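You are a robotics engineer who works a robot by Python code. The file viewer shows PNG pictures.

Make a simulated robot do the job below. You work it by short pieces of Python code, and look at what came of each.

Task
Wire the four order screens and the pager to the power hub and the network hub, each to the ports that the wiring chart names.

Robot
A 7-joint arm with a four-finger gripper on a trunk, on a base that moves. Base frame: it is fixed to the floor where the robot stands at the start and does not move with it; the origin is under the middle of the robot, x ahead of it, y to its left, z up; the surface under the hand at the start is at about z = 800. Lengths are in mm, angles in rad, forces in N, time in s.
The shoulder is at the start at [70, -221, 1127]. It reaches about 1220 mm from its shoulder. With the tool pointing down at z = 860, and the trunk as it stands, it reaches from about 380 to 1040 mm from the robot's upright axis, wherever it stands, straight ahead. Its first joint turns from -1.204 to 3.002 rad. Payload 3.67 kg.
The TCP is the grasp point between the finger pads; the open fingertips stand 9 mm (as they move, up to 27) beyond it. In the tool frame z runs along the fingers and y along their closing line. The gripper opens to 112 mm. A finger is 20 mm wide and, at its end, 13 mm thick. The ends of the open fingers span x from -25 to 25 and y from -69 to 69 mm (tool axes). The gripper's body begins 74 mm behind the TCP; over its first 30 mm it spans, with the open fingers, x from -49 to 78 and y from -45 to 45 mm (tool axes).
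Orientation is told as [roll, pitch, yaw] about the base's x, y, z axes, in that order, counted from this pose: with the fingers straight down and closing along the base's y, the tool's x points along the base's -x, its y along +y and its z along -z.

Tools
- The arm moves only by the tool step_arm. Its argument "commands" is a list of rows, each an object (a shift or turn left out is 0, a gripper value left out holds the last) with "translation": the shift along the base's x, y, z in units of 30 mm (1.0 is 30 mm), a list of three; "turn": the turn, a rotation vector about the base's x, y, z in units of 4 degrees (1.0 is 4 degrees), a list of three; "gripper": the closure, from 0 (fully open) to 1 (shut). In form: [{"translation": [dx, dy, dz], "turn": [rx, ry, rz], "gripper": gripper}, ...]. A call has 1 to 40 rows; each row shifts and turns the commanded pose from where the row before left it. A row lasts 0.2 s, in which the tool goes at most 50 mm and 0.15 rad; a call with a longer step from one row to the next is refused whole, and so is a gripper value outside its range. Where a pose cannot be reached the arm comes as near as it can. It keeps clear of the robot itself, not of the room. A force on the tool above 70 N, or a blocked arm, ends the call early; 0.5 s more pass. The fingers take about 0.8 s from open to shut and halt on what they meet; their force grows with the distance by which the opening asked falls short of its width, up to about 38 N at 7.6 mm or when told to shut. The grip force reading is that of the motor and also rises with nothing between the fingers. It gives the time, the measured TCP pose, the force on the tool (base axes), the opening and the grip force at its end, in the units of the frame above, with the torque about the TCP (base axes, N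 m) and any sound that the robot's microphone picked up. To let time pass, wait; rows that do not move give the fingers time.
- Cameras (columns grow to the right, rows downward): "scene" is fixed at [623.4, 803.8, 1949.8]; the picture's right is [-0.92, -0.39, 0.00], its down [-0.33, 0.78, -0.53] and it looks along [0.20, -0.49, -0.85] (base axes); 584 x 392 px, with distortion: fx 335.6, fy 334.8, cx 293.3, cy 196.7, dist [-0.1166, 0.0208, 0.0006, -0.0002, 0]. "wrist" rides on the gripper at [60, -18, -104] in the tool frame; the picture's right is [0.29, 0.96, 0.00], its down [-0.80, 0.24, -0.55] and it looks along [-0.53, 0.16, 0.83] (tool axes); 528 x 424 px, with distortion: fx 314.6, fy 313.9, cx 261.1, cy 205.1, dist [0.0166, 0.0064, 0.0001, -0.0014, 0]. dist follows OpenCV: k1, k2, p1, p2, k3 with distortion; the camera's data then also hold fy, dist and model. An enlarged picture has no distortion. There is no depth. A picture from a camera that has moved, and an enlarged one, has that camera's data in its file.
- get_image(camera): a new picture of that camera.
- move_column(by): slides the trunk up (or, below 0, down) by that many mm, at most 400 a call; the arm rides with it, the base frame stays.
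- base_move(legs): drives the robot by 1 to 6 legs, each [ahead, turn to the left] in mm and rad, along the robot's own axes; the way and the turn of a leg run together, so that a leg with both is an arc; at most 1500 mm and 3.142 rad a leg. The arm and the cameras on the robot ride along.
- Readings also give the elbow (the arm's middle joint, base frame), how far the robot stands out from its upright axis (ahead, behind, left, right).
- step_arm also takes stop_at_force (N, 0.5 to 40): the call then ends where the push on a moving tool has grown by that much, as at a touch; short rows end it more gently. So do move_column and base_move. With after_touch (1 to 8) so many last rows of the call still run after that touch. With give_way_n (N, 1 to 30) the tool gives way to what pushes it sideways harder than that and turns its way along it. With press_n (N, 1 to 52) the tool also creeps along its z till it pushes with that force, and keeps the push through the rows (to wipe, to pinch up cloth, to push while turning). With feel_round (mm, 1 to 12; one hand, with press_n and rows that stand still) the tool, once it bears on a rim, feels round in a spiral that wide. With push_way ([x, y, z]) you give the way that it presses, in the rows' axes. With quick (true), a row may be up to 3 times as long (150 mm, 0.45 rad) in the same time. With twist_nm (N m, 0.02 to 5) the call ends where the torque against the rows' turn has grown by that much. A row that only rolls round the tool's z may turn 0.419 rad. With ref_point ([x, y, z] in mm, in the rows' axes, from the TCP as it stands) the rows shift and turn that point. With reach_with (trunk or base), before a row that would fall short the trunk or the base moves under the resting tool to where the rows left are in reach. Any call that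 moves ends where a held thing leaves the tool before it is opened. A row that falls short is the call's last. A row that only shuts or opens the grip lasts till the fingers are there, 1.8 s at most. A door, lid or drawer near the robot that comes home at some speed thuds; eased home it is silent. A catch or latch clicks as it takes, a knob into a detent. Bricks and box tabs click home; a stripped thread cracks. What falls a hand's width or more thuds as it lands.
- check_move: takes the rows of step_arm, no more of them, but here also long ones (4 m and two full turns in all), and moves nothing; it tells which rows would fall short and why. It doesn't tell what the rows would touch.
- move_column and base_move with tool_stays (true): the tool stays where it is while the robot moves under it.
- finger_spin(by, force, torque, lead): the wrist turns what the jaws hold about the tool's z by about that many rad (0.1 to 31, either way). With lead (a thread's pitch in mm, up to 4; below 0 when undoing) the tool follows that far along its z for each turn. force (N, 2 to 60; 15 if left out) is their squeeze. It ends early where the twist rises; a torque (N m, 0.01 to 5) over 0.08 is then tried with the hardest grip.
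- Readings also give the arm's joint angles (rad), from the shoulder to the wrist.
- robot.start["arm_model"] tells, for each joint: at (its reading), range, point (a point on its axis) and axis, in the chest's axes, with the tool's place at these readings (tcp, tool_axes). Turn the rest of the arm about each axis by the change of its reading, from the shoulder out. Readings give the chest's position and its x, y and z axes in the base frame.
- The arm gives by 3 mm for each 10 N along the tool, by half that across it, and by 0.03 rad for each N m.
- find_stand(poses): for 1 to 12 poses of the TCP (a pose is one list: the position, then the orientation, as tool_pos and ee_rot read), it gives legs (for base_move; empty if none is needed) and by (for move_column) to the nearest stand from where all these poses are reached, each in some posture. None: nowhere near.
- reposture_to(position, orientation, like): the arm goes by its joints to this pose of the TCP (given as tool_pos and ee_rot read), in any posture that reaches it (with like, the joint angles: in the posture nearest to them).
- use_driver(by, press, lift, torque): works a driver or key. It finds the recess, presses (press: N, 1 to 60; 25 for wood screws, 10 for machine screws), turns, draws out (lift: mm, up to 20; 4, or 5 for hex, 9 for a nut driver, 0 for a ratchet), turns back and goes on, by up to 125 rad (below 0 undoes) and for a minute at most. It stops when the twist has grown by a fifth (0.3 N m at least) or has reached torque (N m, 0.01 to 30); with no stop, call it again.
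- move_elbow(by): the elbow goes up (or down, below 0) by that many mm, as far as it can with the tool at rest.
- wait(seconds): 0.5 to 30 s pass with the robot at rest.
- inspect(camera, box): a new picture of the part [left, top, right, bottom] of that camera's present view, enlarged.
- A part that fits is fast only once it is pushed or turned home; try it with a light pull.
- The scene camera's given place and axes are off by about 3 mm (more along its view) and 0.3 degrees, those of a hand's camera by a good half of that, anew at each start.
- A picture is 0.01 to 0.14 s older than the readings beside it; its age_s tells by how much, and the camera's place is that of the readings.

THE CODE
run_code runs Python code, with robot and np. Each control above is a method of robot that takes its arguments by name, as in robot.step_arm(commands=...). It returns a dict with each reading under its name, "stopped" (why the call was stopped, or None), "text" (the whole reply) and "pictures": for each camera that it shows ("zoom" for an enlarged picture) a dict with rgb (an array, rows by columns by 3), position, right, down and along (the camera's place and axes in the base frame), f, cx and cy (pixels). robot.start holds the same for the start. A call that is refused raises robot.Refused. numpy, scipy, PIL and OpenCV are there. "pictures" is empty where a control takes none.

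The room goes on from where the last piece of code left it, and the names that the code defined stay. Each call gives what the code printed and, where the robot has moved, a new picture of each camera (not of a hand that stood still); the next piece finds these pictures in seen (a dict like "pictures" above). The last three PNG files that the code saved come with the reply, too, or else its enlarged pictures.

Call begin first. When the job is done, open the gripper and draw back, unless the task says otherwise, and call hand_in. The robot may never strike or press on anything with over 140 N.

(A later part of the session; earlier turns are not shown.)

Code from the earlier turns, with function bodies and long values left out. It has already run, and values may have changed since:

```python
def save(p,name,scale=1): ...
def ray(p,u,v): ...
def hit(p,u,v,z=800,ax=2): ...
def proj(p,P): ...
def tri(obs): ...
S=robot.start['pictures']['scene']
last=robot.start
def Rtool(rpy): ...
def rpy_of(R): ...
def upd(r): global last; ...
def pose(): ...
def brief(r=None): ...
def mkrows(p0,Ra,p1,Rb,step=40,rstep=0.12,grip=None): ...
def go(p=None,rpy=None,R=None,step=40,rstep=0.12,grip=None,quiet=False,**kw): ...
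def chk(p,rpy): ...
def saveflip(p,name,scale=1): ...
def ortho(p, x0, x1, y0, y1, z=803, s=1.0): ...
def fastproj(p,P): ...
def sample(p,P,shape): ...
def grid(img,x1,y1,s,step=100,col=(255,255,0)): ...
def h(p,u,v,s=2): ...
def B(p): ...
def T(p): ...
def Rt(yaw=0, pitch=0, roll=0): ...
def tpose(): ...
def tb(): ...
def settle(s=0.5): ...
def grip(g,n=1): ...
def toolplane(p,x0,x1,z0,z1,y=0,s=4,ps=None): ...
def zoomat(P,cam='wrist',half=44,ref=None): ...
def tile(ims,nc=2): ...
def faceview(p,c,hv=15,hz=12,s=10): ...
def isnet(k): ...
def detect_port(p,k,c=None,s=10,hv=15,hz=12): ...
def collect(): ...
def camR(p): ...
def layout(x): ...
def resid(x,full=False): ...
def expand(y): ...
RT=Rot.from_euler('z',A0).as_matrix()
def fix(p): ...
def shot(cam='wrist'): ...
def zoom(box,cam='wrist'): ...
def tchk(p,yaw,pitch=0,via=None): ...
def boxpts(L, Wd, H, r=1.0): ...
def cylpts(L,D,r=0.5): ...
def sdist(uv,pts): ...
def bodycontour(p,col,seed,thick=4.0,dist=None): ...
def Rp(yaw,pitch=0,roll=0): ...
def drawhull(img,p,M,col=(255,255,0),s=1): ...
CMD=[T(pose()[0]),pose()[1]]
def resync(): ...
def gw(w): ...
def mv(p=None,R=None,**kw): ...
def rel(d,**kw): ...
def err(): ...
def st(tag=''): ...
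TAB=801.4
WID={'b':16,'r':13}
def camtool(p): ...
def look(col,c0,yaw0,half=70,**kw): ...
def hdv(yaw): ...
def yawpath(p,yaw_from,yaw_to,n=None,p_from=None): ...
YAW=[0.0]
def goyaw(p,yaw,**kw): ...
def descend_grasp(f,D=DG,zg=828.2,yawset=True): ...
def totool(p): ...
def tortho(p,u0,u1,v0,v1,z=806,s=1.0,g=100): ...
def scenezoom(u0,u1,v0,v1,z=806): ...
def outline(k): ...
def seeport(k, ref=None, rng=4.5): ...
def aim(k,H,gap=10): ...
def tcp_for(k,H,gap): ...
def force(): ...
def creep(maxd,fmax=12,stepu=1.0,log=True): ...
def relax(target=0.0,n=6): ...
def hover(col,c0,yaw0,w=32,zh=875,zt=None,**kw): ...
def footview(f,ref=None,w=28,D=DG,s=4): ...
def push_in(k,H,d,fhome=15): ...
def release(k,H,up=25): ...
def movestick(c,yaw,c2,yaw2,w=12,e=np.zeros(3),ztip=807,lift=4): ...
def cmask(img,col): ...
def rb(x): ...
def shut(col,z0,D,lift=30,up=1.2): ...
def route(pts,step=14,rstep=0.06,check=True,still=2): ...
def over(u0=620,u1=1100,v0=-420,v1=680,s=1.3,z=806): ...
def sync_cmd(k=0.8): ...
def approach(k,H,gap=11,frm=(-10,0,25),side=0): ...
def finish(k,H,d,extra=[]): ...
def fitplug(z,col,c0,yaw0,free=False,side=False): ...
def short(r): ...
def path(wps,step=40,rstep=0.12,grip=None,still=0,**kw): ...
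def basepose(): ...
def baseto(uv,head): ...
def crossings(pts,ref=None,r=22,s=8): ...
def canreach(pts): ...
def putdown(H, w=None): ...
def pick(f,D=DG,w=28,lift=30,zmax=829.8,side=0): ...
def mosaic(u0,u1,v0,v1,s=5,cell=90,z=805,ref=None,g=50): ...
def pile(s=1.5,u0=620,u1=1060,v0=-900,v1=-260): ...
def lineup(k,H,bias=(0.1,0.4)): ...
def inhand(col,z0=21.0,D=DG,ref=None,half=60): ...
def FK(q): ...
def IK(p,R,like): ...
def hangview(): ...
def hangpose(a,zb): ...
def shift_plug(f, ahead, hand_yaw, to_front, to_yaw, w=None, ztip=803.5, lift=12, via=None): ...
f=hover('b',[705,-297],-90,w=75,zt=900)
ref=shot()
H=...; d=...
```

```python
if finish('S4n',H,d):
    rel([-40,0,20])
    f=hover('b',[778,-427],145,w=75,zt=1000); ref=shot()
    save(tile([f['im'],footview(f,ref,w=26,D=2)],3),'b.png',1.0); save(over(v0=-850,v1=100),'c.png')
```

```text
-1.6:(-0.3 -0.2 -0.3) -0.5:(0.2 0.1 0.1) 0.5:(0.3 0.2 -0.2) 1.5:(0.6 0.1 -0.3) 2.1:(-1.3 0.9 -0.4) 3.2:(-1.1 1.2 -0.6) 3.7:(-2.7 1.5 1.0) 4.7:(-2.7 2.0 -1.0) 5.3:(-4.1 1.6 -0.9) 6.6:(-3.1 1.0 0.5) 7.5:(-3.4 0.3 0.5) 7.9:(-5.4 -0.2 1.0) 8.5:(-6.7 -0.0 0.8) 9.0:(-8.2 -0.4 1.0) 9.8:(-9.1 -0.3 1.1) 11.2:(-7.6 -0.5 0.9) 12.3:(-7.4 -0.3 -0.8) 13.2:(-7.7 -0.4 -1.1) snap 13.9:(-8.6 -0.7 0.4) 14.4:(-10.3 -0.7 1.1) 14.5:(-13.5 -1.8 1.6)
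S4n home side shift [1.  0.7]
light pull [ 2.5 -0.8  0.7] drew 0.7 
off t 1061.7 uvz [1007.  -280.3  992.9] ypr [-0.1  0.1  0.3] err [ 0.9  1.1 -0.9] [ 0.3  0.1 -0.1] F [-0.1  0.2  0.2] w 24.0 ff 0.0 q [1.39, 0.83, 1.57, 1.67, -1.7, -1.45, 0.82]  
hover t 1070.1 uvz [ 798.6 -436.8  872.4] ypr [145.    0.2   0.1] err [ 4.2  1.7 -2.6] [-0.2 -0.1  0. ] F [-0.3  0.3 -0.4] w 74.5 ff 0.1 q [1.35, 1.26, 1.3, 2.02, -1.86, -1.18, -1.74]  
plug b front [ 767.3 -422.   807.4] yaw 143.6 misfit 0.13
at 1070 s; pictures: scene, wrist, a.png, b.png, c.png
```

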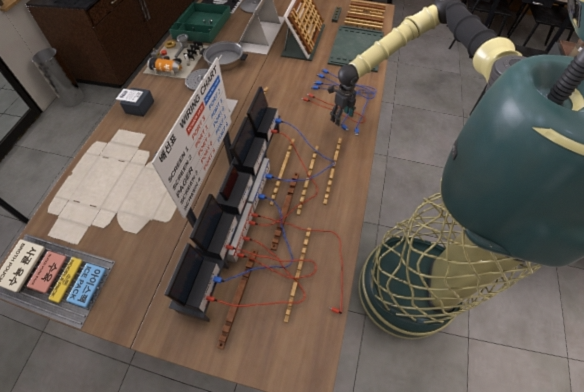

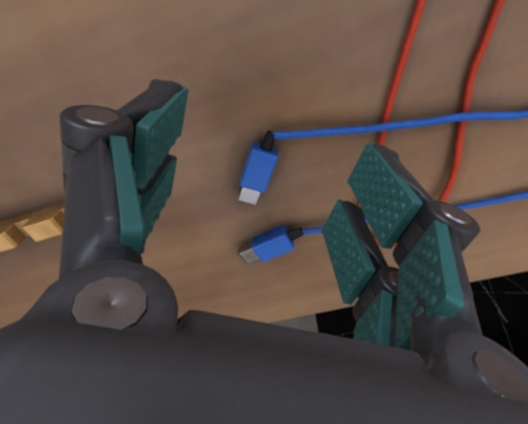

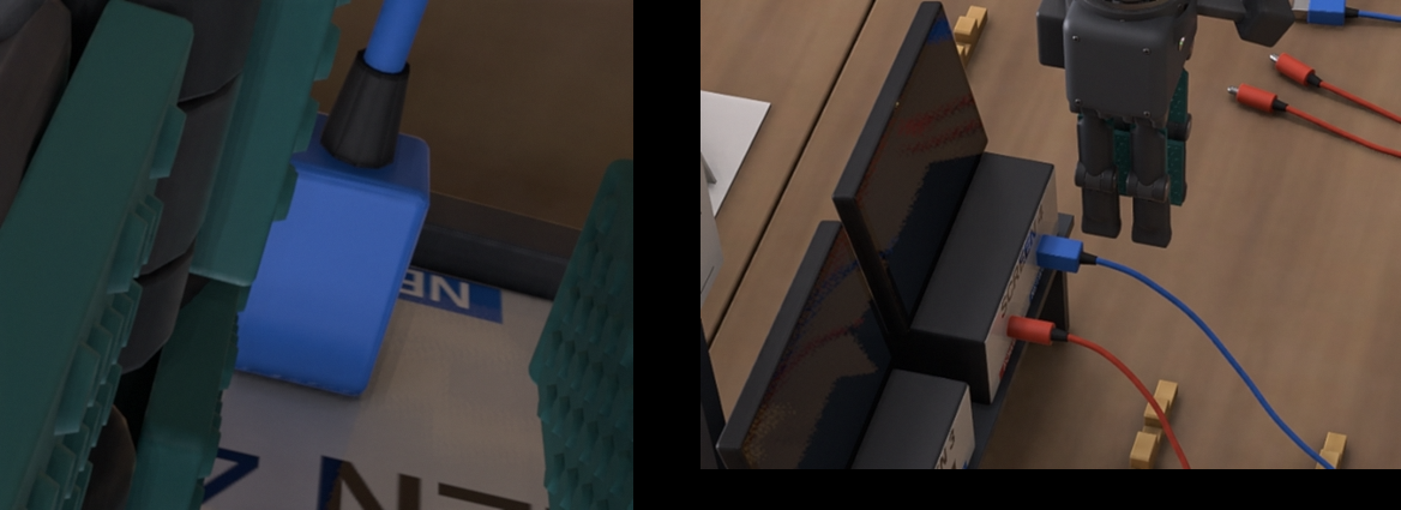

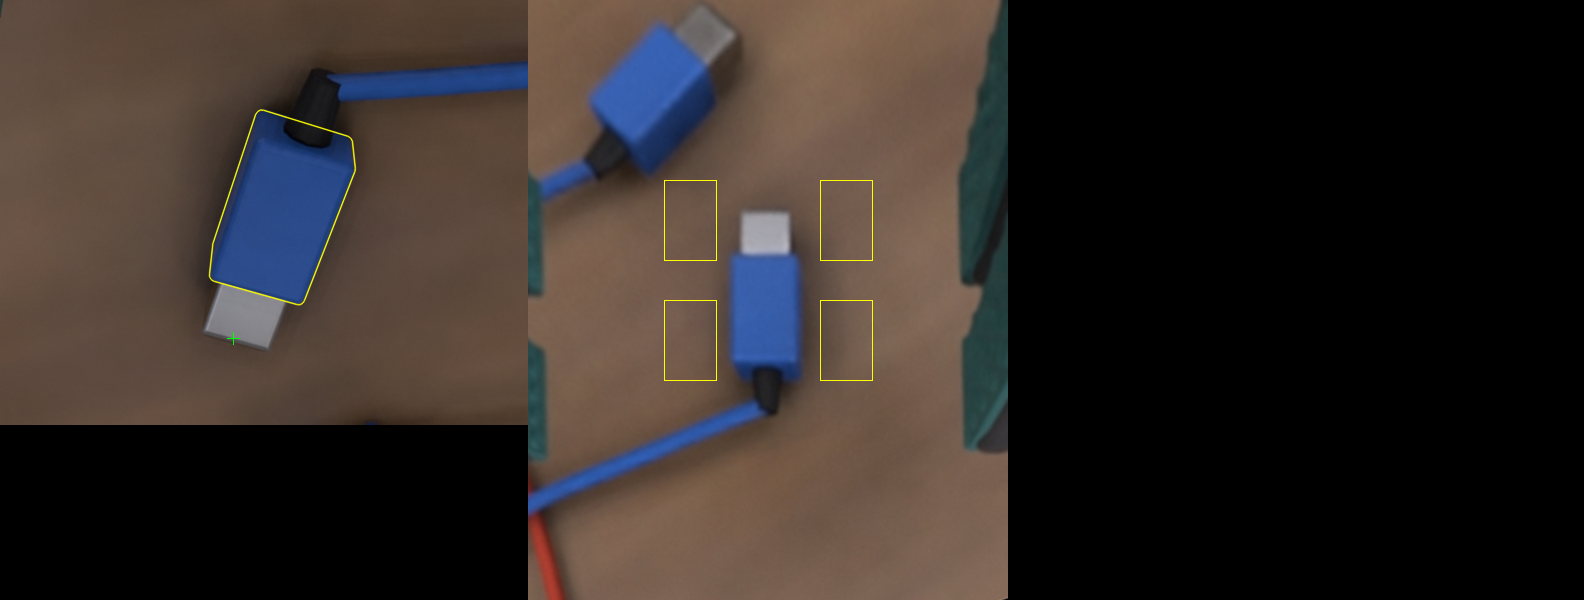

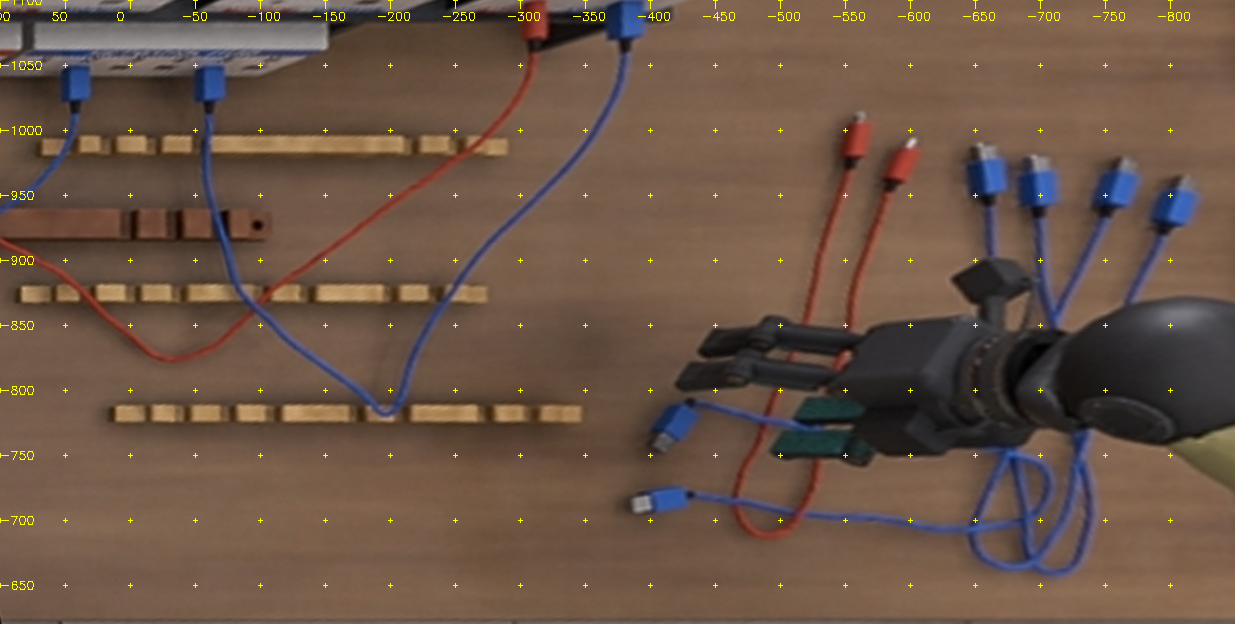

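```python
shift_plug(f,-5,f['yaw'],[925,-625],-10,via=[([775,-520,920],110),([785,-600,985],50),([860,-618,900],0)])
f=hover('r',[986,-600],-25,w=75,zt=930); ref=shot()
save(tile([f['im'],footview(f,ref,w=24)],3),'b.png',1.0); save(pile(),'c.png')
```

```text
down t 1074.5 uvz [ 771.3 -423.3  828.5] ypr [143.2   0.   -0.1] err [-0.1  1.7 -2. ] [ 0.  -0.  -0.4] F [ 0.1 -0.   0.2] w 25.5 ff 0.1 q [1.29, 1.25, 1.27, 2.04, -1.93, -1.12, -1.65]  
pinch t 1075.6 uvz [ 770.  -423.7  831.6] ypr [143.2   0.   -0.1] err [-1.3  1.2  1.1] [ 0.1 -0.1 -0.4] F [-0.   0.   0.2] w 16.4 ff 24.5 q [1.29, 1.25, 1.27, 2.04, -1.93, -1.11, -1.65]  
route t 1088.8 uvz [ 918.  -622.8  842.3] ypr [-10.2   0.1   0.1] err [-2.1  1.3 -0.2] [ 0.1  0.  -0.2] F [ 0.1 -0.4 -0.2] w 16.4 ff 23.5 q [1.29, 1.19, 1.39, 1.48, -1.64, -1.12, 0.46]  
hover t 1096.5 uvz [ 968.7 -592.8  875.5] ypr [-25.2   0.2   0.1] err [ 0.8 -1.2  0.5] [ 0.2  0.2 -0.2] F [-0.   0.1 -0.4] w 74.5 ff 0.1 q [1.4, 1.12, 1.34, 1.44, -1.59, -1.18, 0.74]  
plug r front [ 989.4 -608.   807.9] yaw -26.3 misfit 0.09
at 1097 s; pictures: scene, wrist, b.png, c.png
```

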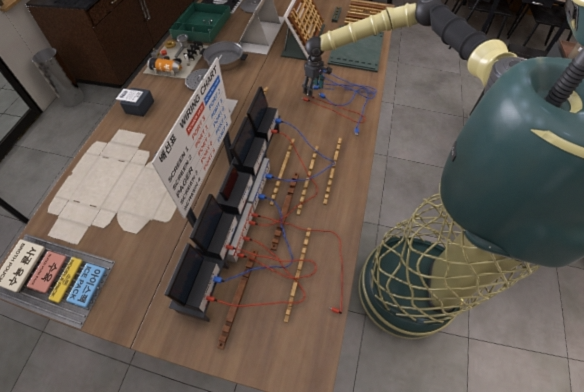

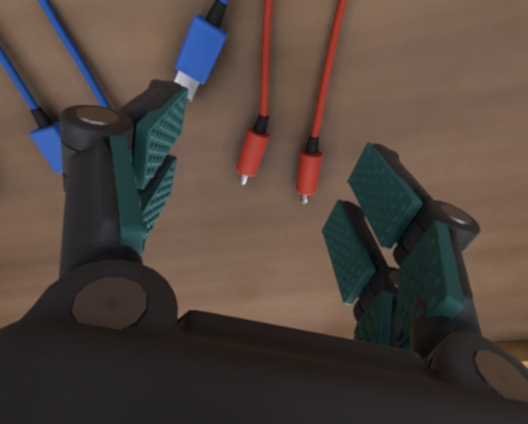

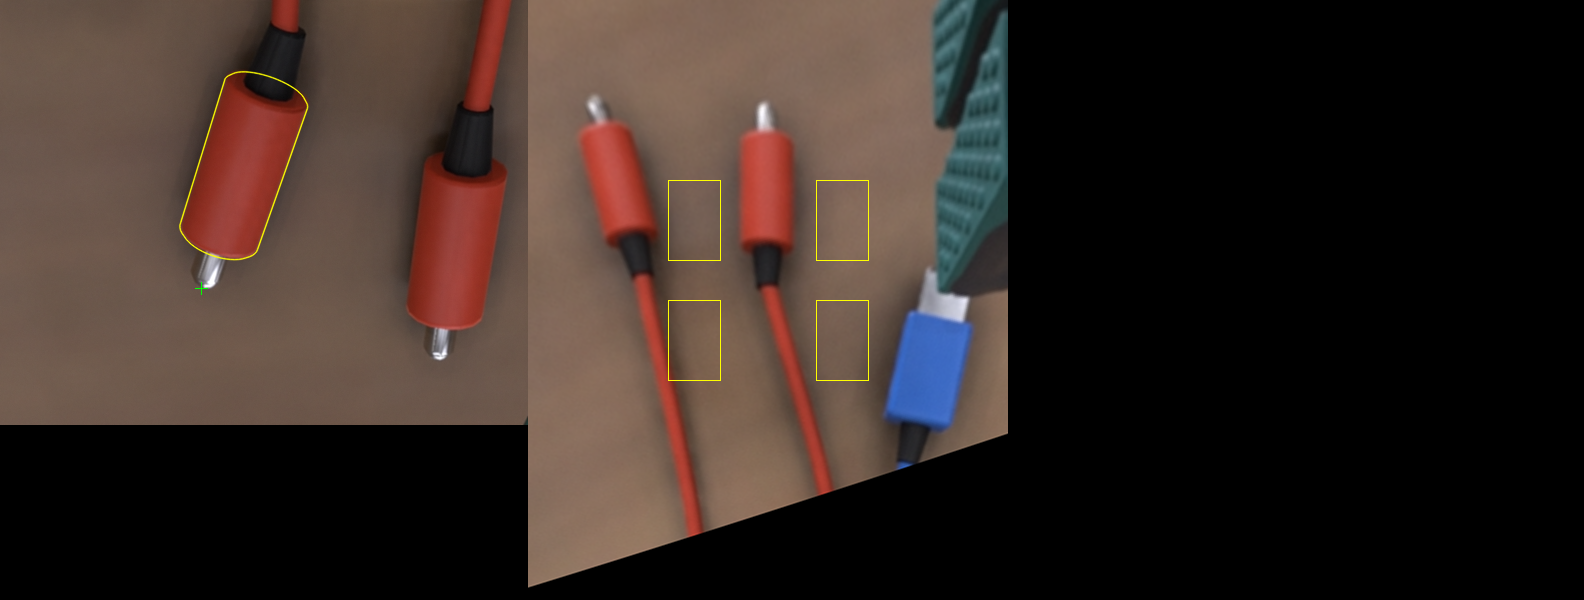

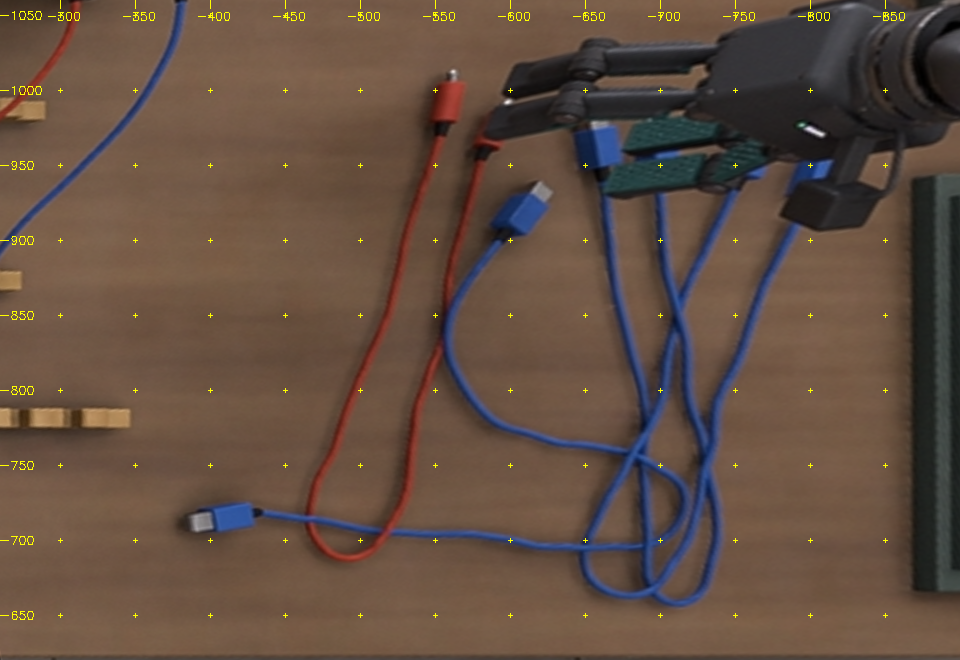

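```python
H=pick(f,w=20,side=-1.5,lift=25)
if H:
    ims=[]
    route([([900,-550,930],-15),([780,-515,1060],0),([705,-490,1160],0)],step=12); ims.append(pile(s=1.2))
    for z_ in (1300,1420,1540):
        if not route([([700,-480,z_],0)],step=8): break
        ims.append(pile(s=1.2))
    save(tile(ims,2),'a.png')
```

```text
plug r front [ 990.6 -607.9  807.9] yaw -26.3 misfit 0.09 
fine [ 0.7 -0.1  0. ]
touch at 828.0 828.3 True F [0.3 1.  0. ]
shut t 1104.9 uvz [ 959.  -593.7  830.3] ypr [-26.2   0.    0. ] err [ 0.6 -0.6  0.8] [0. 0. 0.] F [-0.2 -0.   0.1] w 13.0 ff 38.3 q [1.35, 1.09, 1.3, 1.41, -1.6, -1.09, 0.76]  
in hand [-34.5  -0.8  21.   -0.1  -0.1   0. ] tip [-44.   -0.8  21. ] cost 17.0 188
route t 1114.1 uvz [ 706.2 -490.7 1158.6] ypr [-0.2 -0.4  0.1] err [ 1.2 -0.7 -1.4] [ 0.1 -0.4 -0.2] F [-0.1  0.5  0.3] w 13.0 ff 37.7 q [1.85, 1.59, 1.4, 2.27, -1.52, -1.65, 0.66]  
route t 1118.5 uvz [ 700.6 -480.4 1300.7] ypr [-0.2 -0.4  0.1] err [ 0.6 -0.4  0.7] [ 0.1 -0.4 -0.2] F [-0.2 -0.2  0. ] w 13.0 ff 37.5 q [2.04, 1.52, 1.52, 2.22, -1.3, -1.88, 0.72]  
route t 1122.1 uvz [ 699.7 -481.6 1418.3] ypr [-0.2 -0.3  0.1] err [-0.3 -1.6 -1.7] [ 0.1 -0.3 -0.2] F [-0.1  0.2  0.2] w 13.0 ff 38.1 q [2.4, 1.42, 1.36, 2.1, -1.14, -2.01, 0.74]  
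route t 1126.0 uvz [ 699.5 -481.4 1538.9] ypr [-0.3 -0.4  0. ] err [-0.5 -1.4 -1.1] [-0.  -0.4 -0.3] F [-0.3  0.4 -0.1] w 12.4 ff 37.6 q [2.94, 1.22, 0.88, 1.92, -0.97, -2.01, 0.65]
at 1126 s; pictures: scene, wrist, a.png
```

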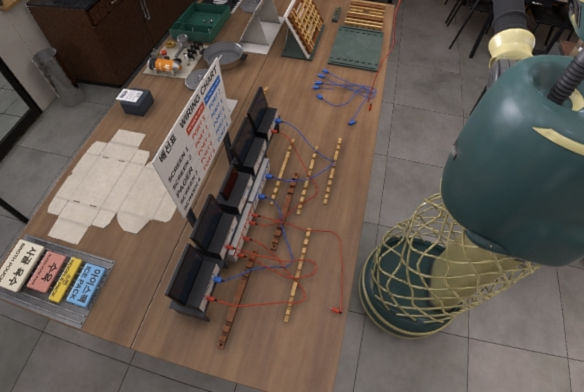

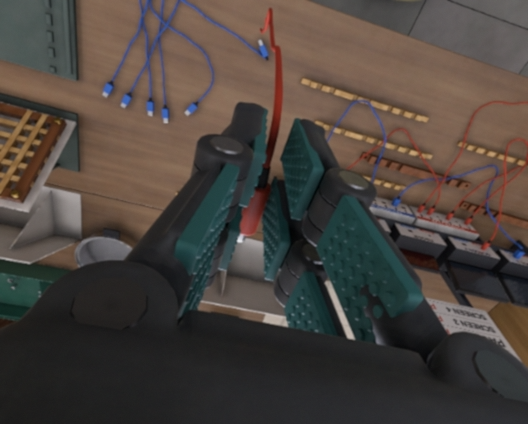

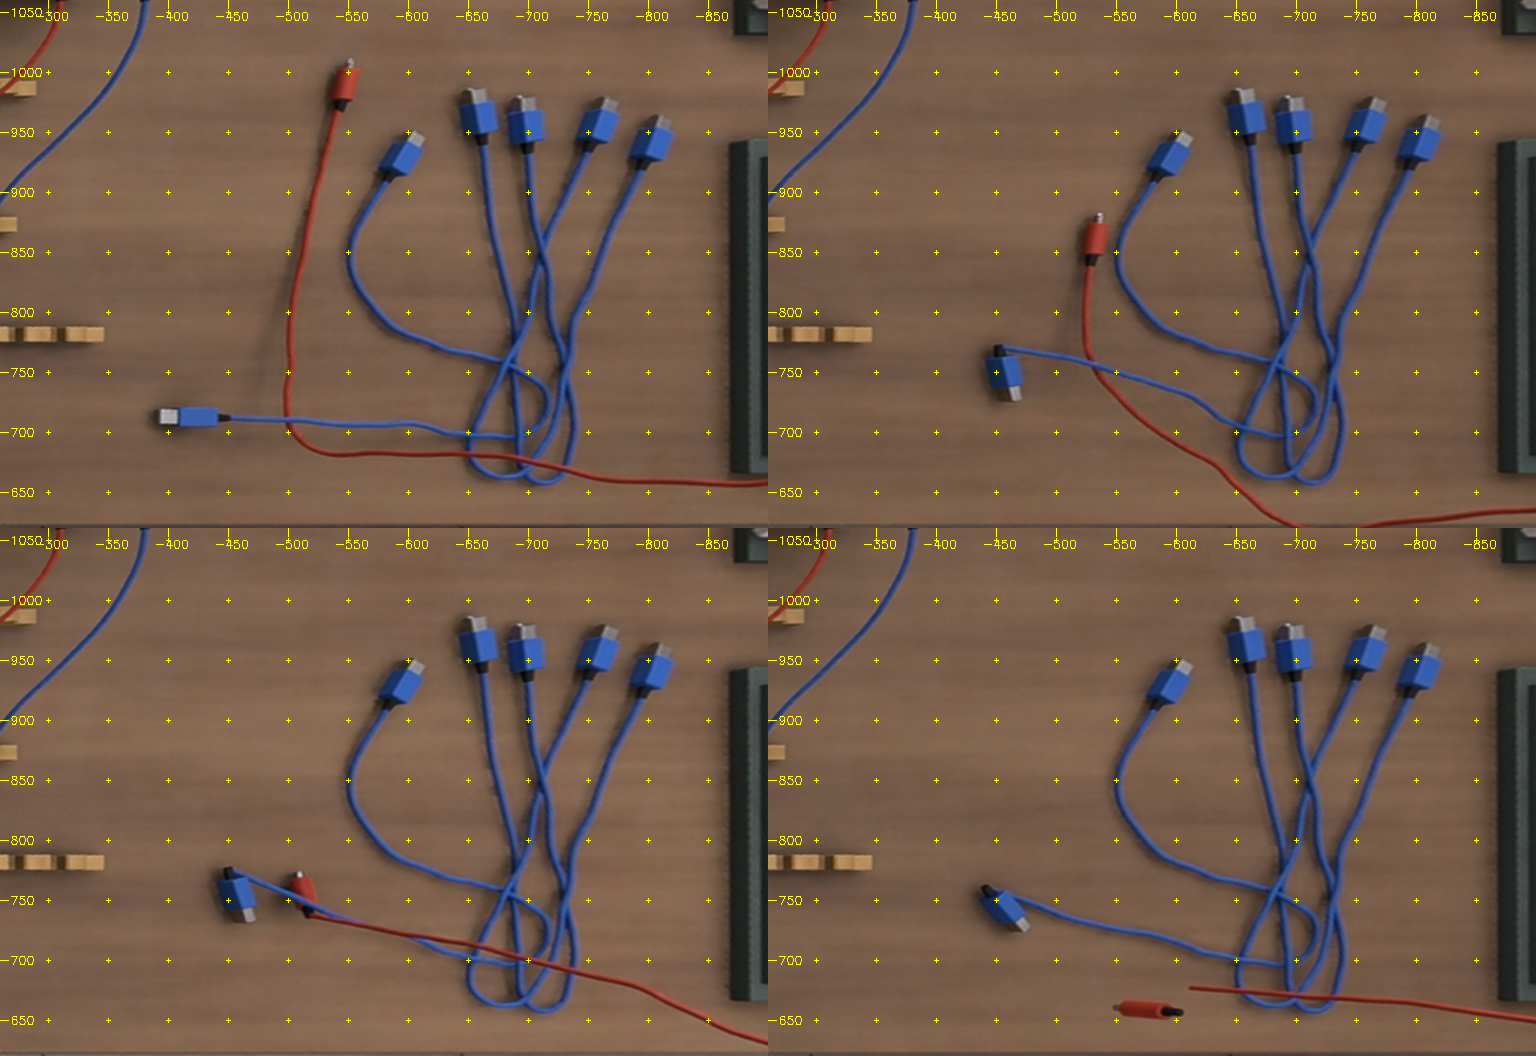

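```python
r=route([([790,-380,1545],0),([790,-200,1545],0),([745,-90,1530],0),([745,-90,1500],0)],step=12)
settle(6.0); a,b=hangview(); save(tile([a['rgb'],b['rgb']]),'a.png',1.3)
```

```text
route t 1139.3 uvz [ 744.7  -92.  1499.9] ypr [-0.3 -0.2  0.4] err [-0.3 -2.  -0.1] [ 0.4 -0.2 -0.3] F [-0.2  0.5 -0.6] w 12.4 ff 37.9 q [2.69, 0.6, 1.07, 1.99, -0.68, -1.48, 1.08]
at 1146 s; pictures: scene, wrist, a.png
```

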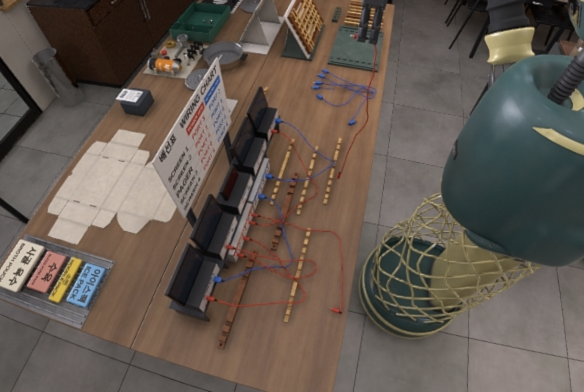

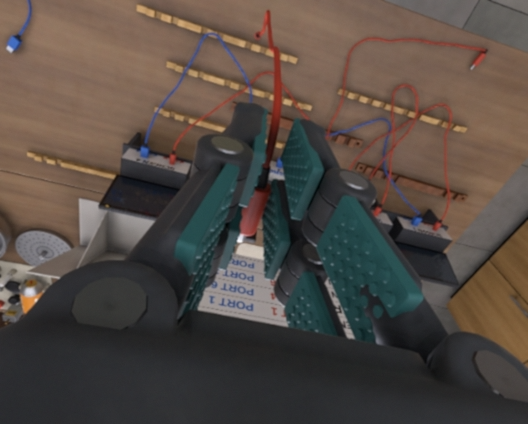

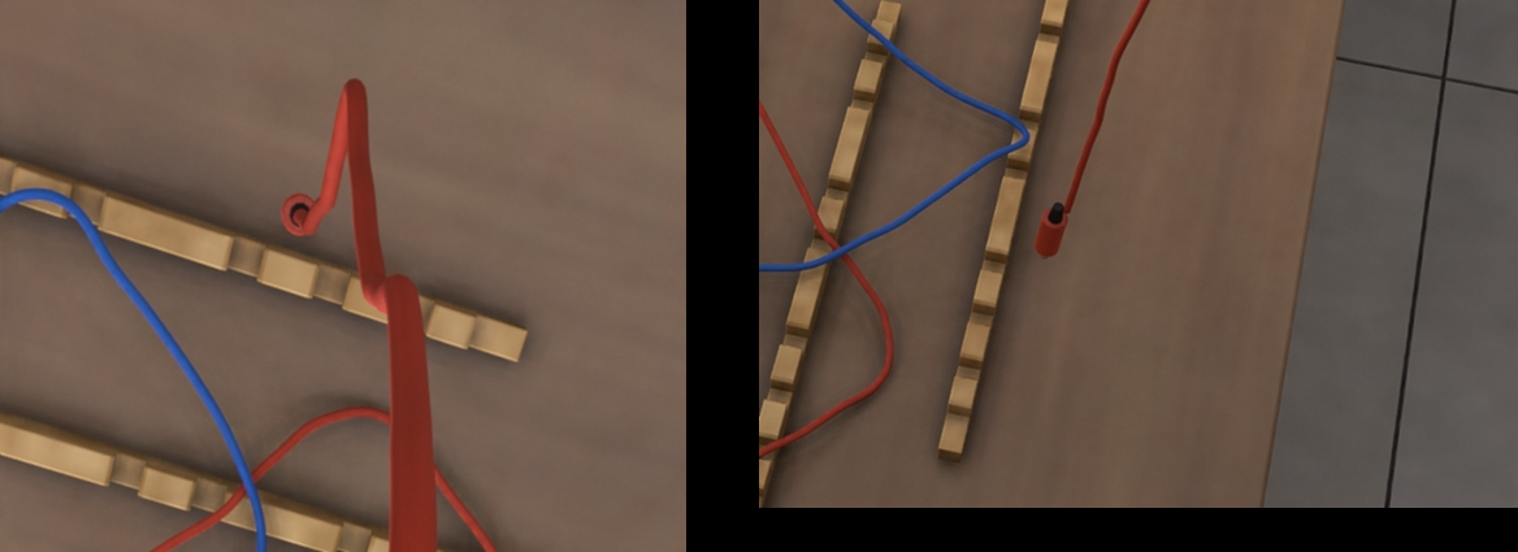

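```python
P_,e=tri([h(a,299,214,1.3),h(b,1057-759,207,1.3)]); P_=T(P_); print(P_,e)
zt=CMD[0][2]-(P_[2]-45-800); print('touch at TCP z',zt)
zt=float(np.clip(zt,1430,1475))
route([([735,-90,zt+12],0)],step=5); route([([735,-90,zt-4],0)],step=0.8)
route([([735,0,zt-16],0),([735,50,zt-70],0)],step=6)
b=zoomat(B([700,-70,810]),'scene',half=48,ref=S)
route([([740,180,1200],10),([780,205,1130],0),([880,205,1010],0),([965,205,900],0)],step=12)
if approach('P4',H,side=-1.5,frm=(-6,0,25)):
    d,H,ims=lineup('P4',H,bias=(0,0.4)); save(tile(ims+[b['rgb']],3),'a.png',1.0)
save(over(v0=-450,v1=450),'c.png')
```

```text
[755.78 -94.07 885.91] [2.42, 2.42]
touch at TCP z 1459.0928363125577
route t 1151.3 uvz [ 734.8  -91.3 1470.9] ypr [-0.2 -0.2  0.4] err [-0.2 -1.3 -0.2] [ 0.4 -0.2 -0.2] F [ 0.1  0.  -0.9] w 12.4 ff 37.5 q [2.68, 0.61, 1.06, 2.05, -0.7, -1.43, 1.11]  
route t 1155.9 uvz [ 734.6  -91.7 1454.4] ypr [-0.3 -0.2  0.4] err [-0.4 -1.7 -0.7] [ 0.4 -0.2 -0.3] F [ 0.1  0.2 -0.9] w 12.4 ff 37.7 q [2.66, 0.62, 1.06, 2.08, -0.72, -1.41, 1.13]  
route t 1162.4 uvz [ 735.9   49.6 1387.8] ypr [-0.3 -0.2  0.4] err [ 0.9 -0.4 -1.3] [ 0.4 -0.2 -0.3] F [ 0.   0.1 -0.6] w 12.4 ff 38.1 q [2.57, 0.34, 1.1, 2.04, -0.71, -1.2, 1.27]  
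route t 1174.5 uvz [965.7 204.  896.8] ypr [-0.1 -0.1  0.1] err [ 0.7 -1.  -3.2] [ 0.1 -0.1 -0.1] F [ 0.4  0.  -0.2] w 12.4 ff 37.9 q [1.81, -0.2, 0.73, 1.34, -1.0, -0.82, 1.17]  
before P4 t 1177.5 uvz [993.5 203.1 849.9] ypr [-0.1 -0.1  0.1] err [ 0.8 -1.2  0.6] [ 0.1 -0.1 -0.1] F [ 0.  -0.  -0.2] w 12.4 ff 37.6 q [1.7, -0.22, 0.71, 1.21, -1.01, -0.83, 1.11]  
in hand [-34.7  -0.9  21.   -0.2  -0.1   0. ] tip [-44.2  -1.   21. ] cost 16.2 188
P4 seen off [ 0.  -0.4 -0.1] q 0.71 port-tip [10.6   2.47 -0.45] tool [992.6 203.2 850. ] [993.5 203.1 849.9]
P4 seen off [ 0.   0.7 -0.9] q 0.46 port-tip [ 8.88 -0.42  0.9 ] tool [994.3 207.2 848.3] [995.3 207.  849.2]
P4 seen off [ 0.   0.7 -1. ] q 0.47 port-tip [ 8.78 -0.29  0.85] tool [994.4 207.  848.3] [995.4 206.9 849.2]
P4 seen off [ 0.  -0.1 -0.2] q 0.54 port-tip [7.86 0.52 0.63] tool [995.7 205.4 849. ] [995.4 204.8 849.2]
at 1180 s; pictures: scene, wrist, a.png, c.png
```

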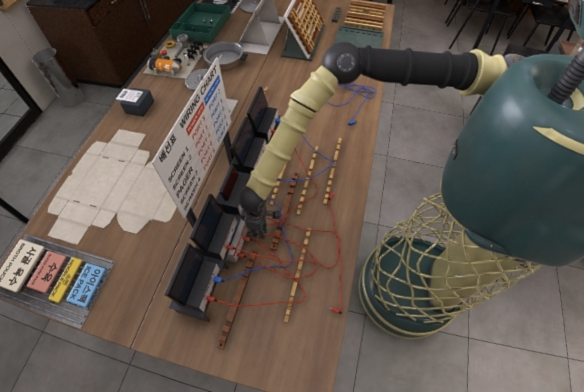

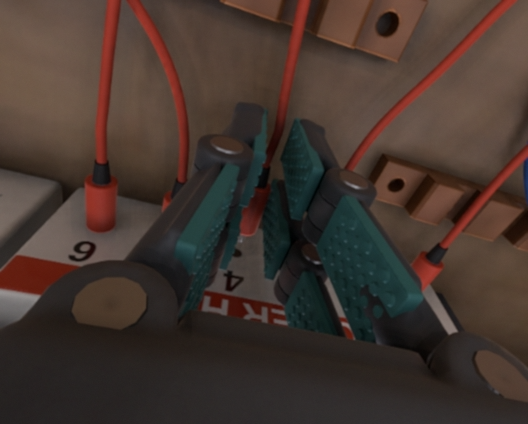

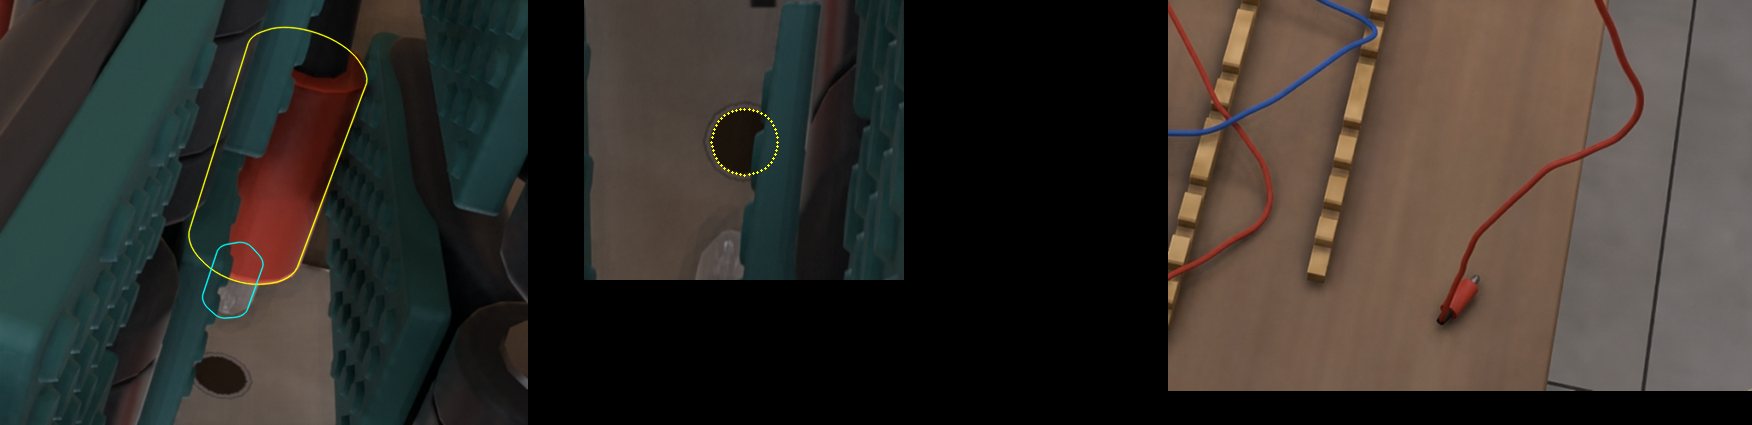

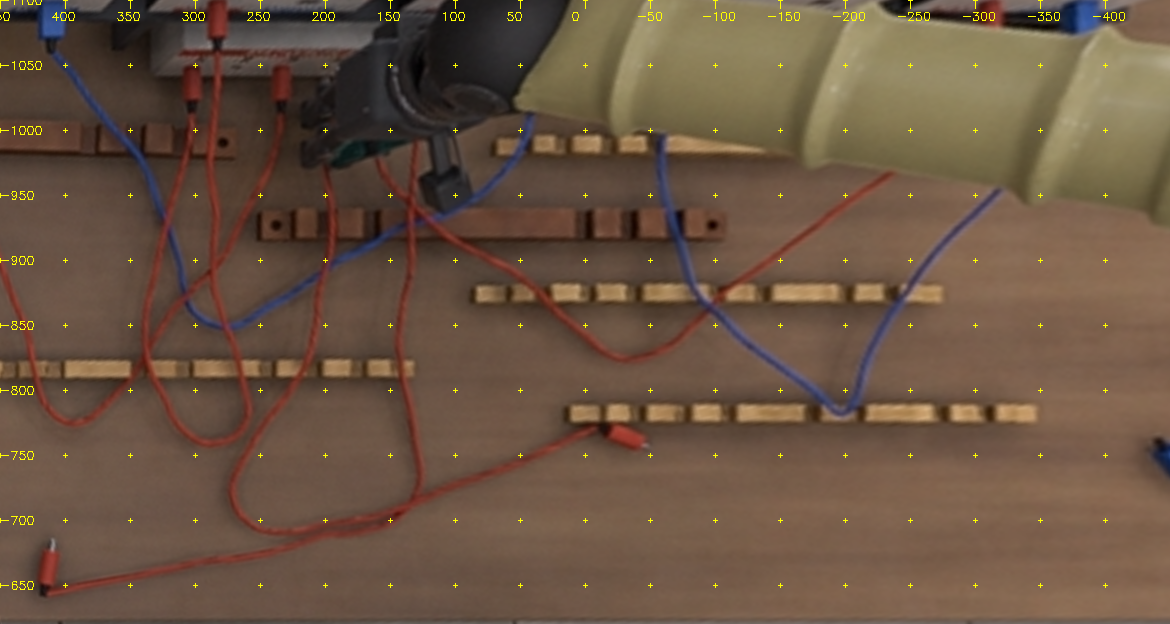

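```python
if finish('P4',H,d):
    rel([-40,0,70])
    f=hover('r',[764,-34],-120,w=75,zt=960); ref=shot()
    save(tile([f['im'],footview(f,ref,w=22),footview(f,ref,w=22,D=-10)],3),'b.png',1.0)
```

```text
-1.5:(0.6 -0.2 -0.0) -0.5:(0.3 -0.1 0.0) 0.3:(-0.8 -0.7 1.4) 1.0:(-1.7 -1.1 -1.0) 1.6:(-3.0 -1.1 0.2) 2.5:(-3.2 -1.4 0.5) 3.0:(-5.1 -0.4 0.8) 3.6:(-6.2 -0.5 1.1) 4.6:(-6.3 -0.7 1.1) 5.1:(-7.9 -1.0 2.8) 5.7:(-9.3 -1.1 0.9) 7.0:(-8.2 -1.8 0.3) 8.2:(-7.8 -1.3 0.6) 9.4:(-7.1 0.6 0.9) snap 9.9:(-8.6 0.0 -1.0) 10.5:(-9.9 0.6 0.8) 11.0:(-11.8 0.6 -0.5) 11.1:(-14.8 1.0 1.6)
P4 home side shift [-1.1  1.4]
light pull [2.2 1.5 0. ] drew 1.0 
off t 1210.5 uvz [986.9 205.3 899.3] ypr [ 0.2 -0.1  0.2] err [ 1.5 -1.3 -2.6] [ 0.2 -0.1  0.2] F [-0.5  0.3  0. ] w 21.7 ff 0.1 q [1.8, -0.2, 0.74, 1.29, -0.98, -0.85, 1.12]  
hover t 1218.4 uvz [774.4 -18.2 873.2] ypr [-119.8    0.2   -0.2] err [ 0.4 -1.5 -1.8] [0.3 0.  0.2] F [ 0.4  0.1 -0.4] w 74.5 ff 0.1 q [2.15, -0.37, 0.25, 2.06, -0.23, -0.05, 2.73]  
plug r front [762.2 -46.6 807.9] yaw -113.1 misfit 0.09
at 1218 s; pictures: scene, wrist, a.png, b.png
```

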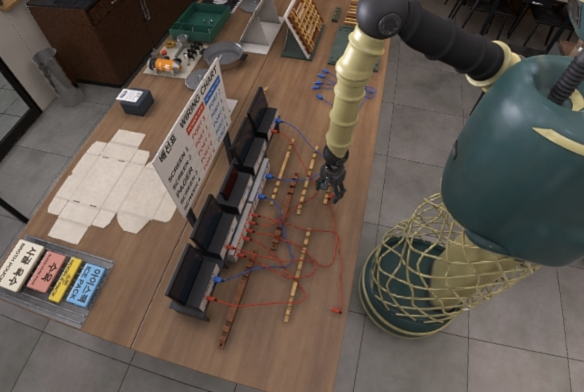

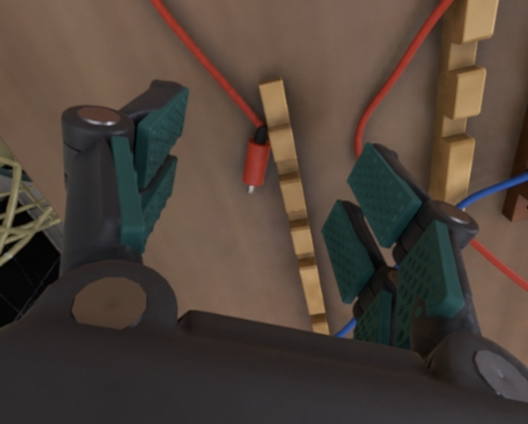

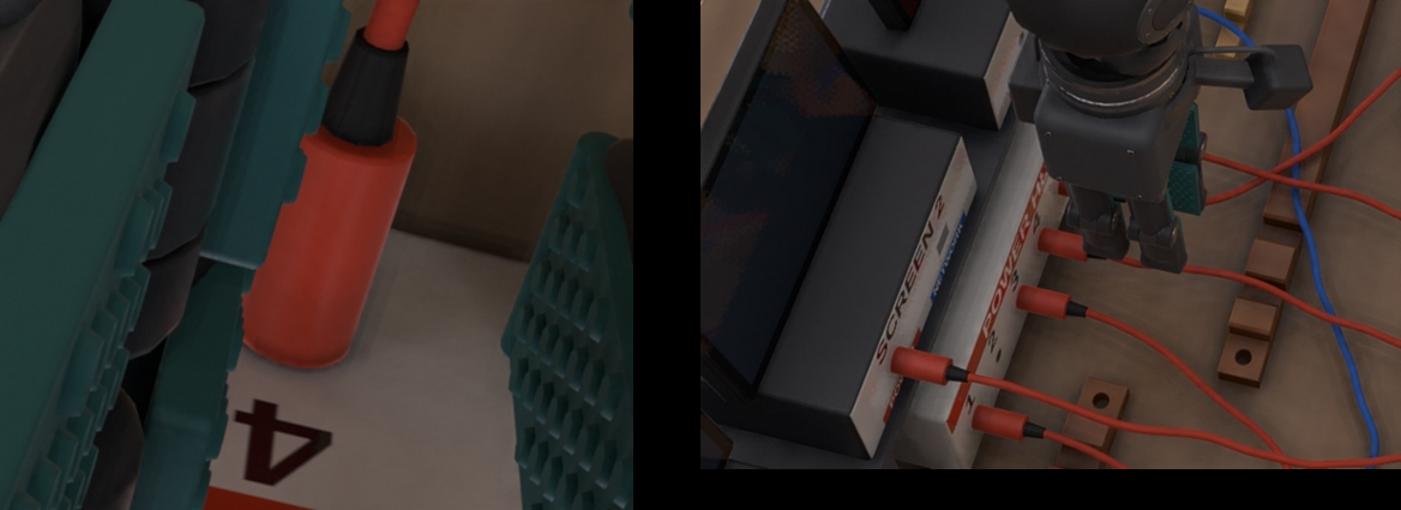

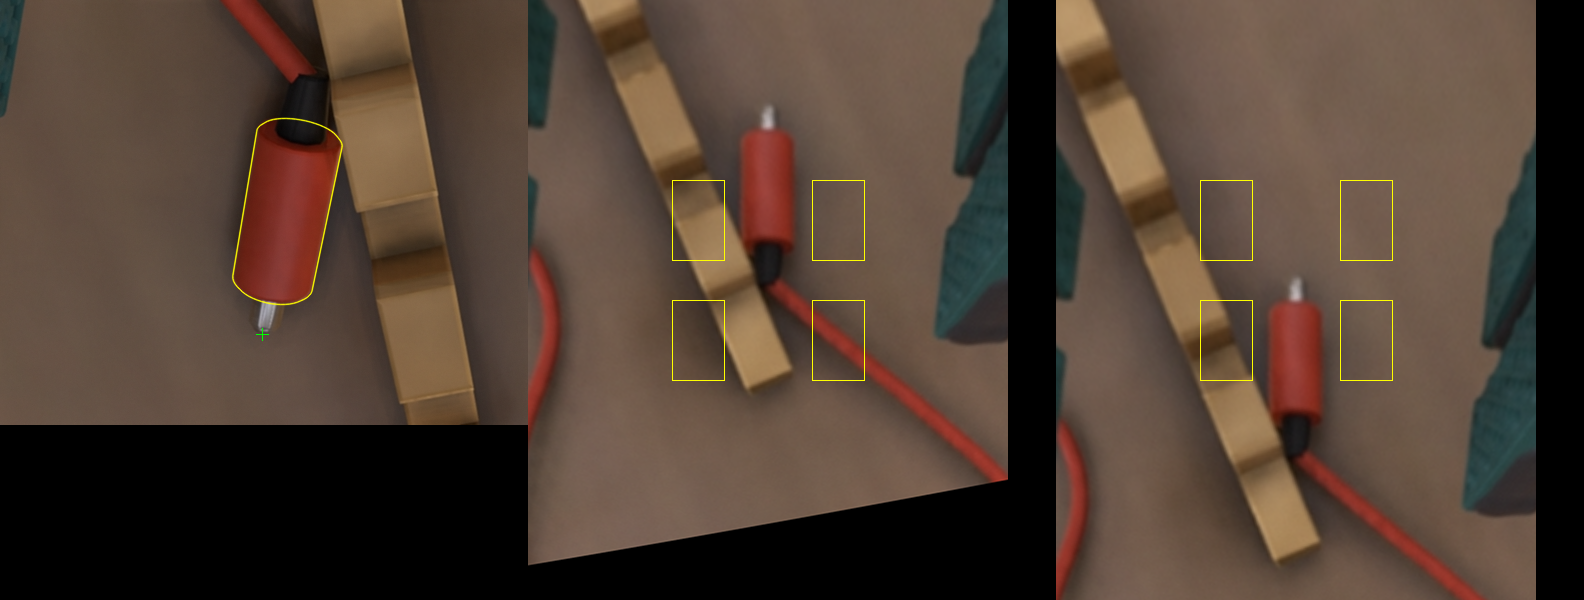

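```python
def cableline(ref,col,p,yaw,half=22,wd=14):
    hd=hdv(yaw); lf=np.array([-hd[1],hd[0],0]); s=4
    a=np.linspace(-half,half,2*half*s); b=np.linspace(-wd,wd,2*wd*s); A_,B_=np.meshgrid(a,b,indexing='ij')
    P=np.r_[p[:2],TAB+3]+A_.reshape(-1,1)*hd+B_.reshape(-1,1)*lf
    m=cmask(sample(ref,P@RT.T,A_.shape),col)>0
    k,c=np.polyfit(A_[m],B_[m],1); res=np.std(B_[m]-k*A_[m]-c)
    print('cable off',round(c,1),'turn',round(np.degrees(np.arctan(k)),1),'spread',round(res,1),m.sum())
    return np.r_[p[:2],0]+c*lf,yaw+np.degrees(np.arctan(k)),res
def pinch_cable(col,p,yaw):
    t=np.r_[p[:2],885]; goyaw(t,yaw,grip=gw(70),step=20,still=3); sync_cmd(1.0); ref=shot()
    q,y,res=cableline(ref,col,np.array(p,float),yaw)
    if res>2.2: save(ref,'x.png'); return False
    goyaw([q[0],q[1],870],y,grip=gw(16),step=15,still=2); mv([q[0],q[1],842],step=10)
    r=mv([q[0],q[1],823],step=1.5,stop_at_force=3); st('down')
    if not r['stopped'] or tpose()[0][2]>831: return False
    rel([0,0,0.5]); grip(1.0); st('pinch'); return last['gripper_width']>1.0
if pinch_cable('r',[752,48],-70):
    route([([735,40,915],-80),([700,-10,925],-90)],step=8); settle(1.0)
    b=zoomat(B([700,-40,840]),'scene',half=48,ref=S)
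    route([([700,-5,895],-90),([700,50,842],-90),([700,65,833],-90)],step=5)
    grip(gw(20)); rel([0,0,50],step=12)
    f=hover('r',[700,-10],-90,w=75,zt=900); ref=shot()
    save(tile([f['im'],footview(f,ref,w=24),b['rgb']],3),'b.png',1.0)
save(over(v0=-450,v1=450),'c.png')
```

```text
Traceback (most recent call last):
  File "code89", line 18, in <module>
    if pinch_cable('r',[752,48],-70):
       ~~~~~~~~~~~^^^^^^^^^^^^^^^^^^
  File "code89", line 11, in pinch_cable
    t=np.r_[p[:2],885]; goyaw(t,yaw,grip=gw(70),step=20,still=3); sync_cmd(1.0); ref=shot()
                        ~~~~~^^^^^^^^^^^^^^^^^^^^^^^^^^^^^^^^^^^
  File "code21", line 40, in goyaw
    r=path(yawpath(p,YAW[0],yaw),**kw); YAW[0]=yaw; return r
  File "code49", line 12, in path
    settle(); resync(); raise RuntimeError('short: '+str({k:r[k] for k in short(r)}))
                        ^^^^^^^^^^^^^^^^^^^^^^^^^^^^^^^^^^^^^^^^^^^^^^^^^^^^^^^^^^^^^
RuntimeError: short: {'out of reach, approached as far as the arm can': "row 4 (row 4: the arm would meet the robot's body; short by 9.0 mm and 0.105 rad)"}
at 1221 s; pictures: scene, wrist
```

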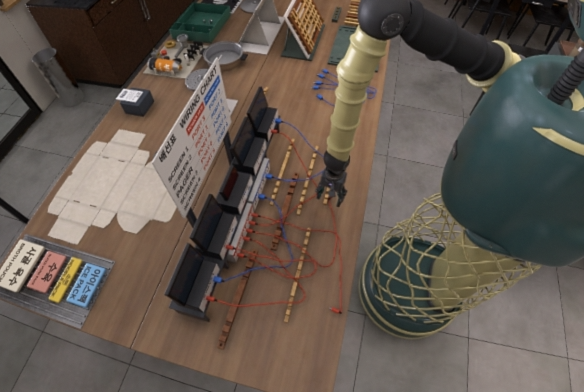

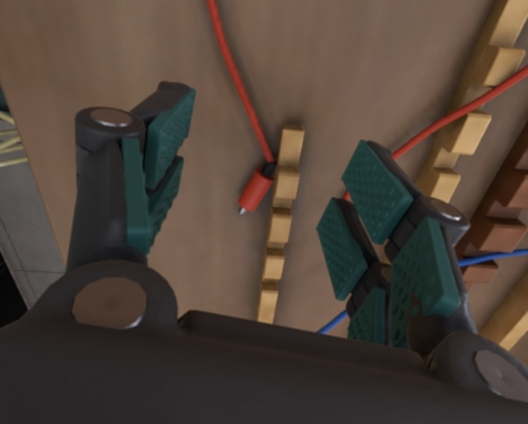

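```python
YAW[0]=tpose()[1][0]; st(); print(T(last['elbow']))
route([([790,-60,960],-90),([800,-60,960],20)],step=20,rstep=.12); print(T(last['elbow']))
r=upd(robot.move_elbow(by=-60)); st(); print(T(last['elbow']))
canreach([([752,48,885],110),([752,48,828],110),([700,-10,925],90),([700,65,833],90)])
```

```text
t 1220.8 uvz [768.7   4.6 876.5] ypr [-101.3    0.1   -0.1] err [0. 0. 0.] [0. 0. 0.] F [-0.2 -0.2  0.4] w 69.2 ff 0.0 q [2.15, -0.38, 0.29, 2.05, -0.64, -0.07, 2.85]  
[ 718.89  -42.4  1572.9 ]
route t 1225.6 uvz [798.5 -59.1 959.7] ypr [20.2  0.1 -0.1] err [-1.5  0.9 -0.3] [-0.1  0.1  0.2] F [-0.2 -0.3  0.4] w 69.2 ff 0.0 q [2.16, 0.12, 0.51, 2.12, -1.33, -0.5, 1.12]  
[ 742.63 -290.3  1597.6 ]
 t 1226.9 uvz [798.2 -57.1 960.9] ypr [20.   0.1 -0.1] err [-1.8  2.9  0.9] [-0.1  0.  -0. ] F [-0.1 -1.  -0.3] w 69.2 ff 0.1 q [2.05, 0.28, 0.66, 2.11, -1.49, -0.71, 1.19]  
[ 754.19 -370.34 1543.9 ]
10 every row is in reach
at 1227 s; pictures: scene, wrist
```

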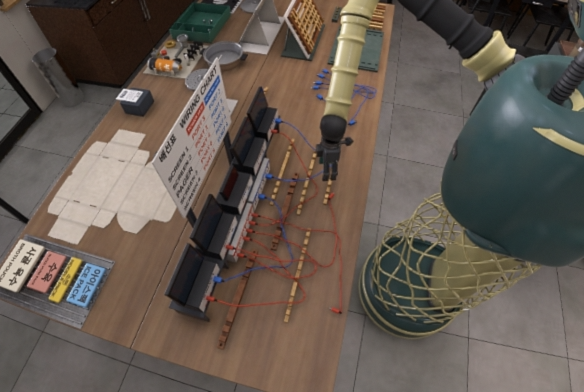

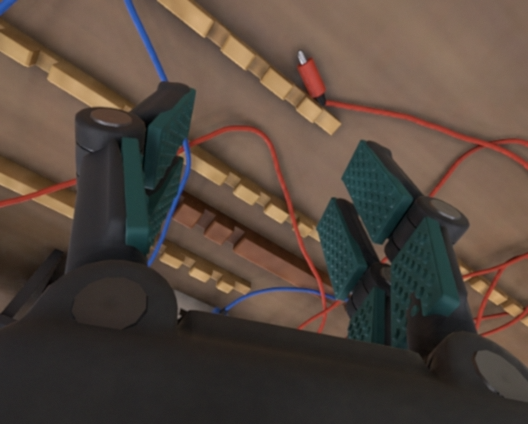

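```python
r=upd(robot.move_elbow(by=-60))
mv([752,48,930])
if pinch_cable('r',[752,48],110):
    route([([735,40,915],115),([695,-15,925],130)],step=8); settle(1.0)
    b=zoomat(B([700,-40,840]),'scene',half=48,ref=S)
    route([([693,-12,895],130),([670,28,842],125),([662,45,833],120)],step=5)
    grip(gw(20)); rel([0,0,60],step=12)
    goyaw([680,0,900],0,grip=gw(80),still=2); ref=shot()
    save(tile([tortho(ref,630,810,-110,110,z=805,s=3,g=20),b['rgb']]),'b.png')
save(over(v0=-450,v1=450),'c.png')
```

```text
cable off 9.4 turn 2.9 spread 1.5 3409
down t 1237.2 uvz [745.8  45.3 828. ] ypr [112.9  -0.1   0.1] err [0. 0. 0.] [0. 0. 0.] F [0.7 0.9 0.5] w 16.6 ff 0.3 q [1.76, 0.08, 0.72, 2.0, -1.77, -0.73, -0.08] STOP stopped in row 12: the force on the tool changed by as much as was asked; the commanded pose now lies on the row's line, as far along as the tool got 
pinch t 1238.4 uvz [745.7  46.9 828.3] ypr [112.9  -0.2   0.1] err [-0.1  1.5 -0.2] [0.1 0.  0. ] F [-0.3 -0.3 -0. ] w 3.4 ff 36.1 q [1.76, 0.08, 0.72, 2.0, -1.76, -0.73, -0.09]  
route t 1243.1 uvz [693.2 -13.6 923.6] ypr [130.    0.3   0.1] err [-1.8  1.4 -1.4] [-0.3 -0.1 -0. ] F [ 0.1 -0.2 -0.6] w 3.4 ff 36.3 q [1.96, 0.18, 0.7, 2.26, -1.78, -0.73, -0.31]  
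route t 1250.6 uvz [662.3  44.4 832.3] ypr [120.3  -0.1   0.1] err [ 0.3 -0.6 -0.7] [0.1 0.1 0.3] F [-0.3  0.3 -0.6] w 3.9 ff 39.0 q [1.73, 0.07, 0.74, 2.15, -1.95, -0.8, 0.03]
at 1257 s; pictures: scene, wrist, b.png, c.png
```

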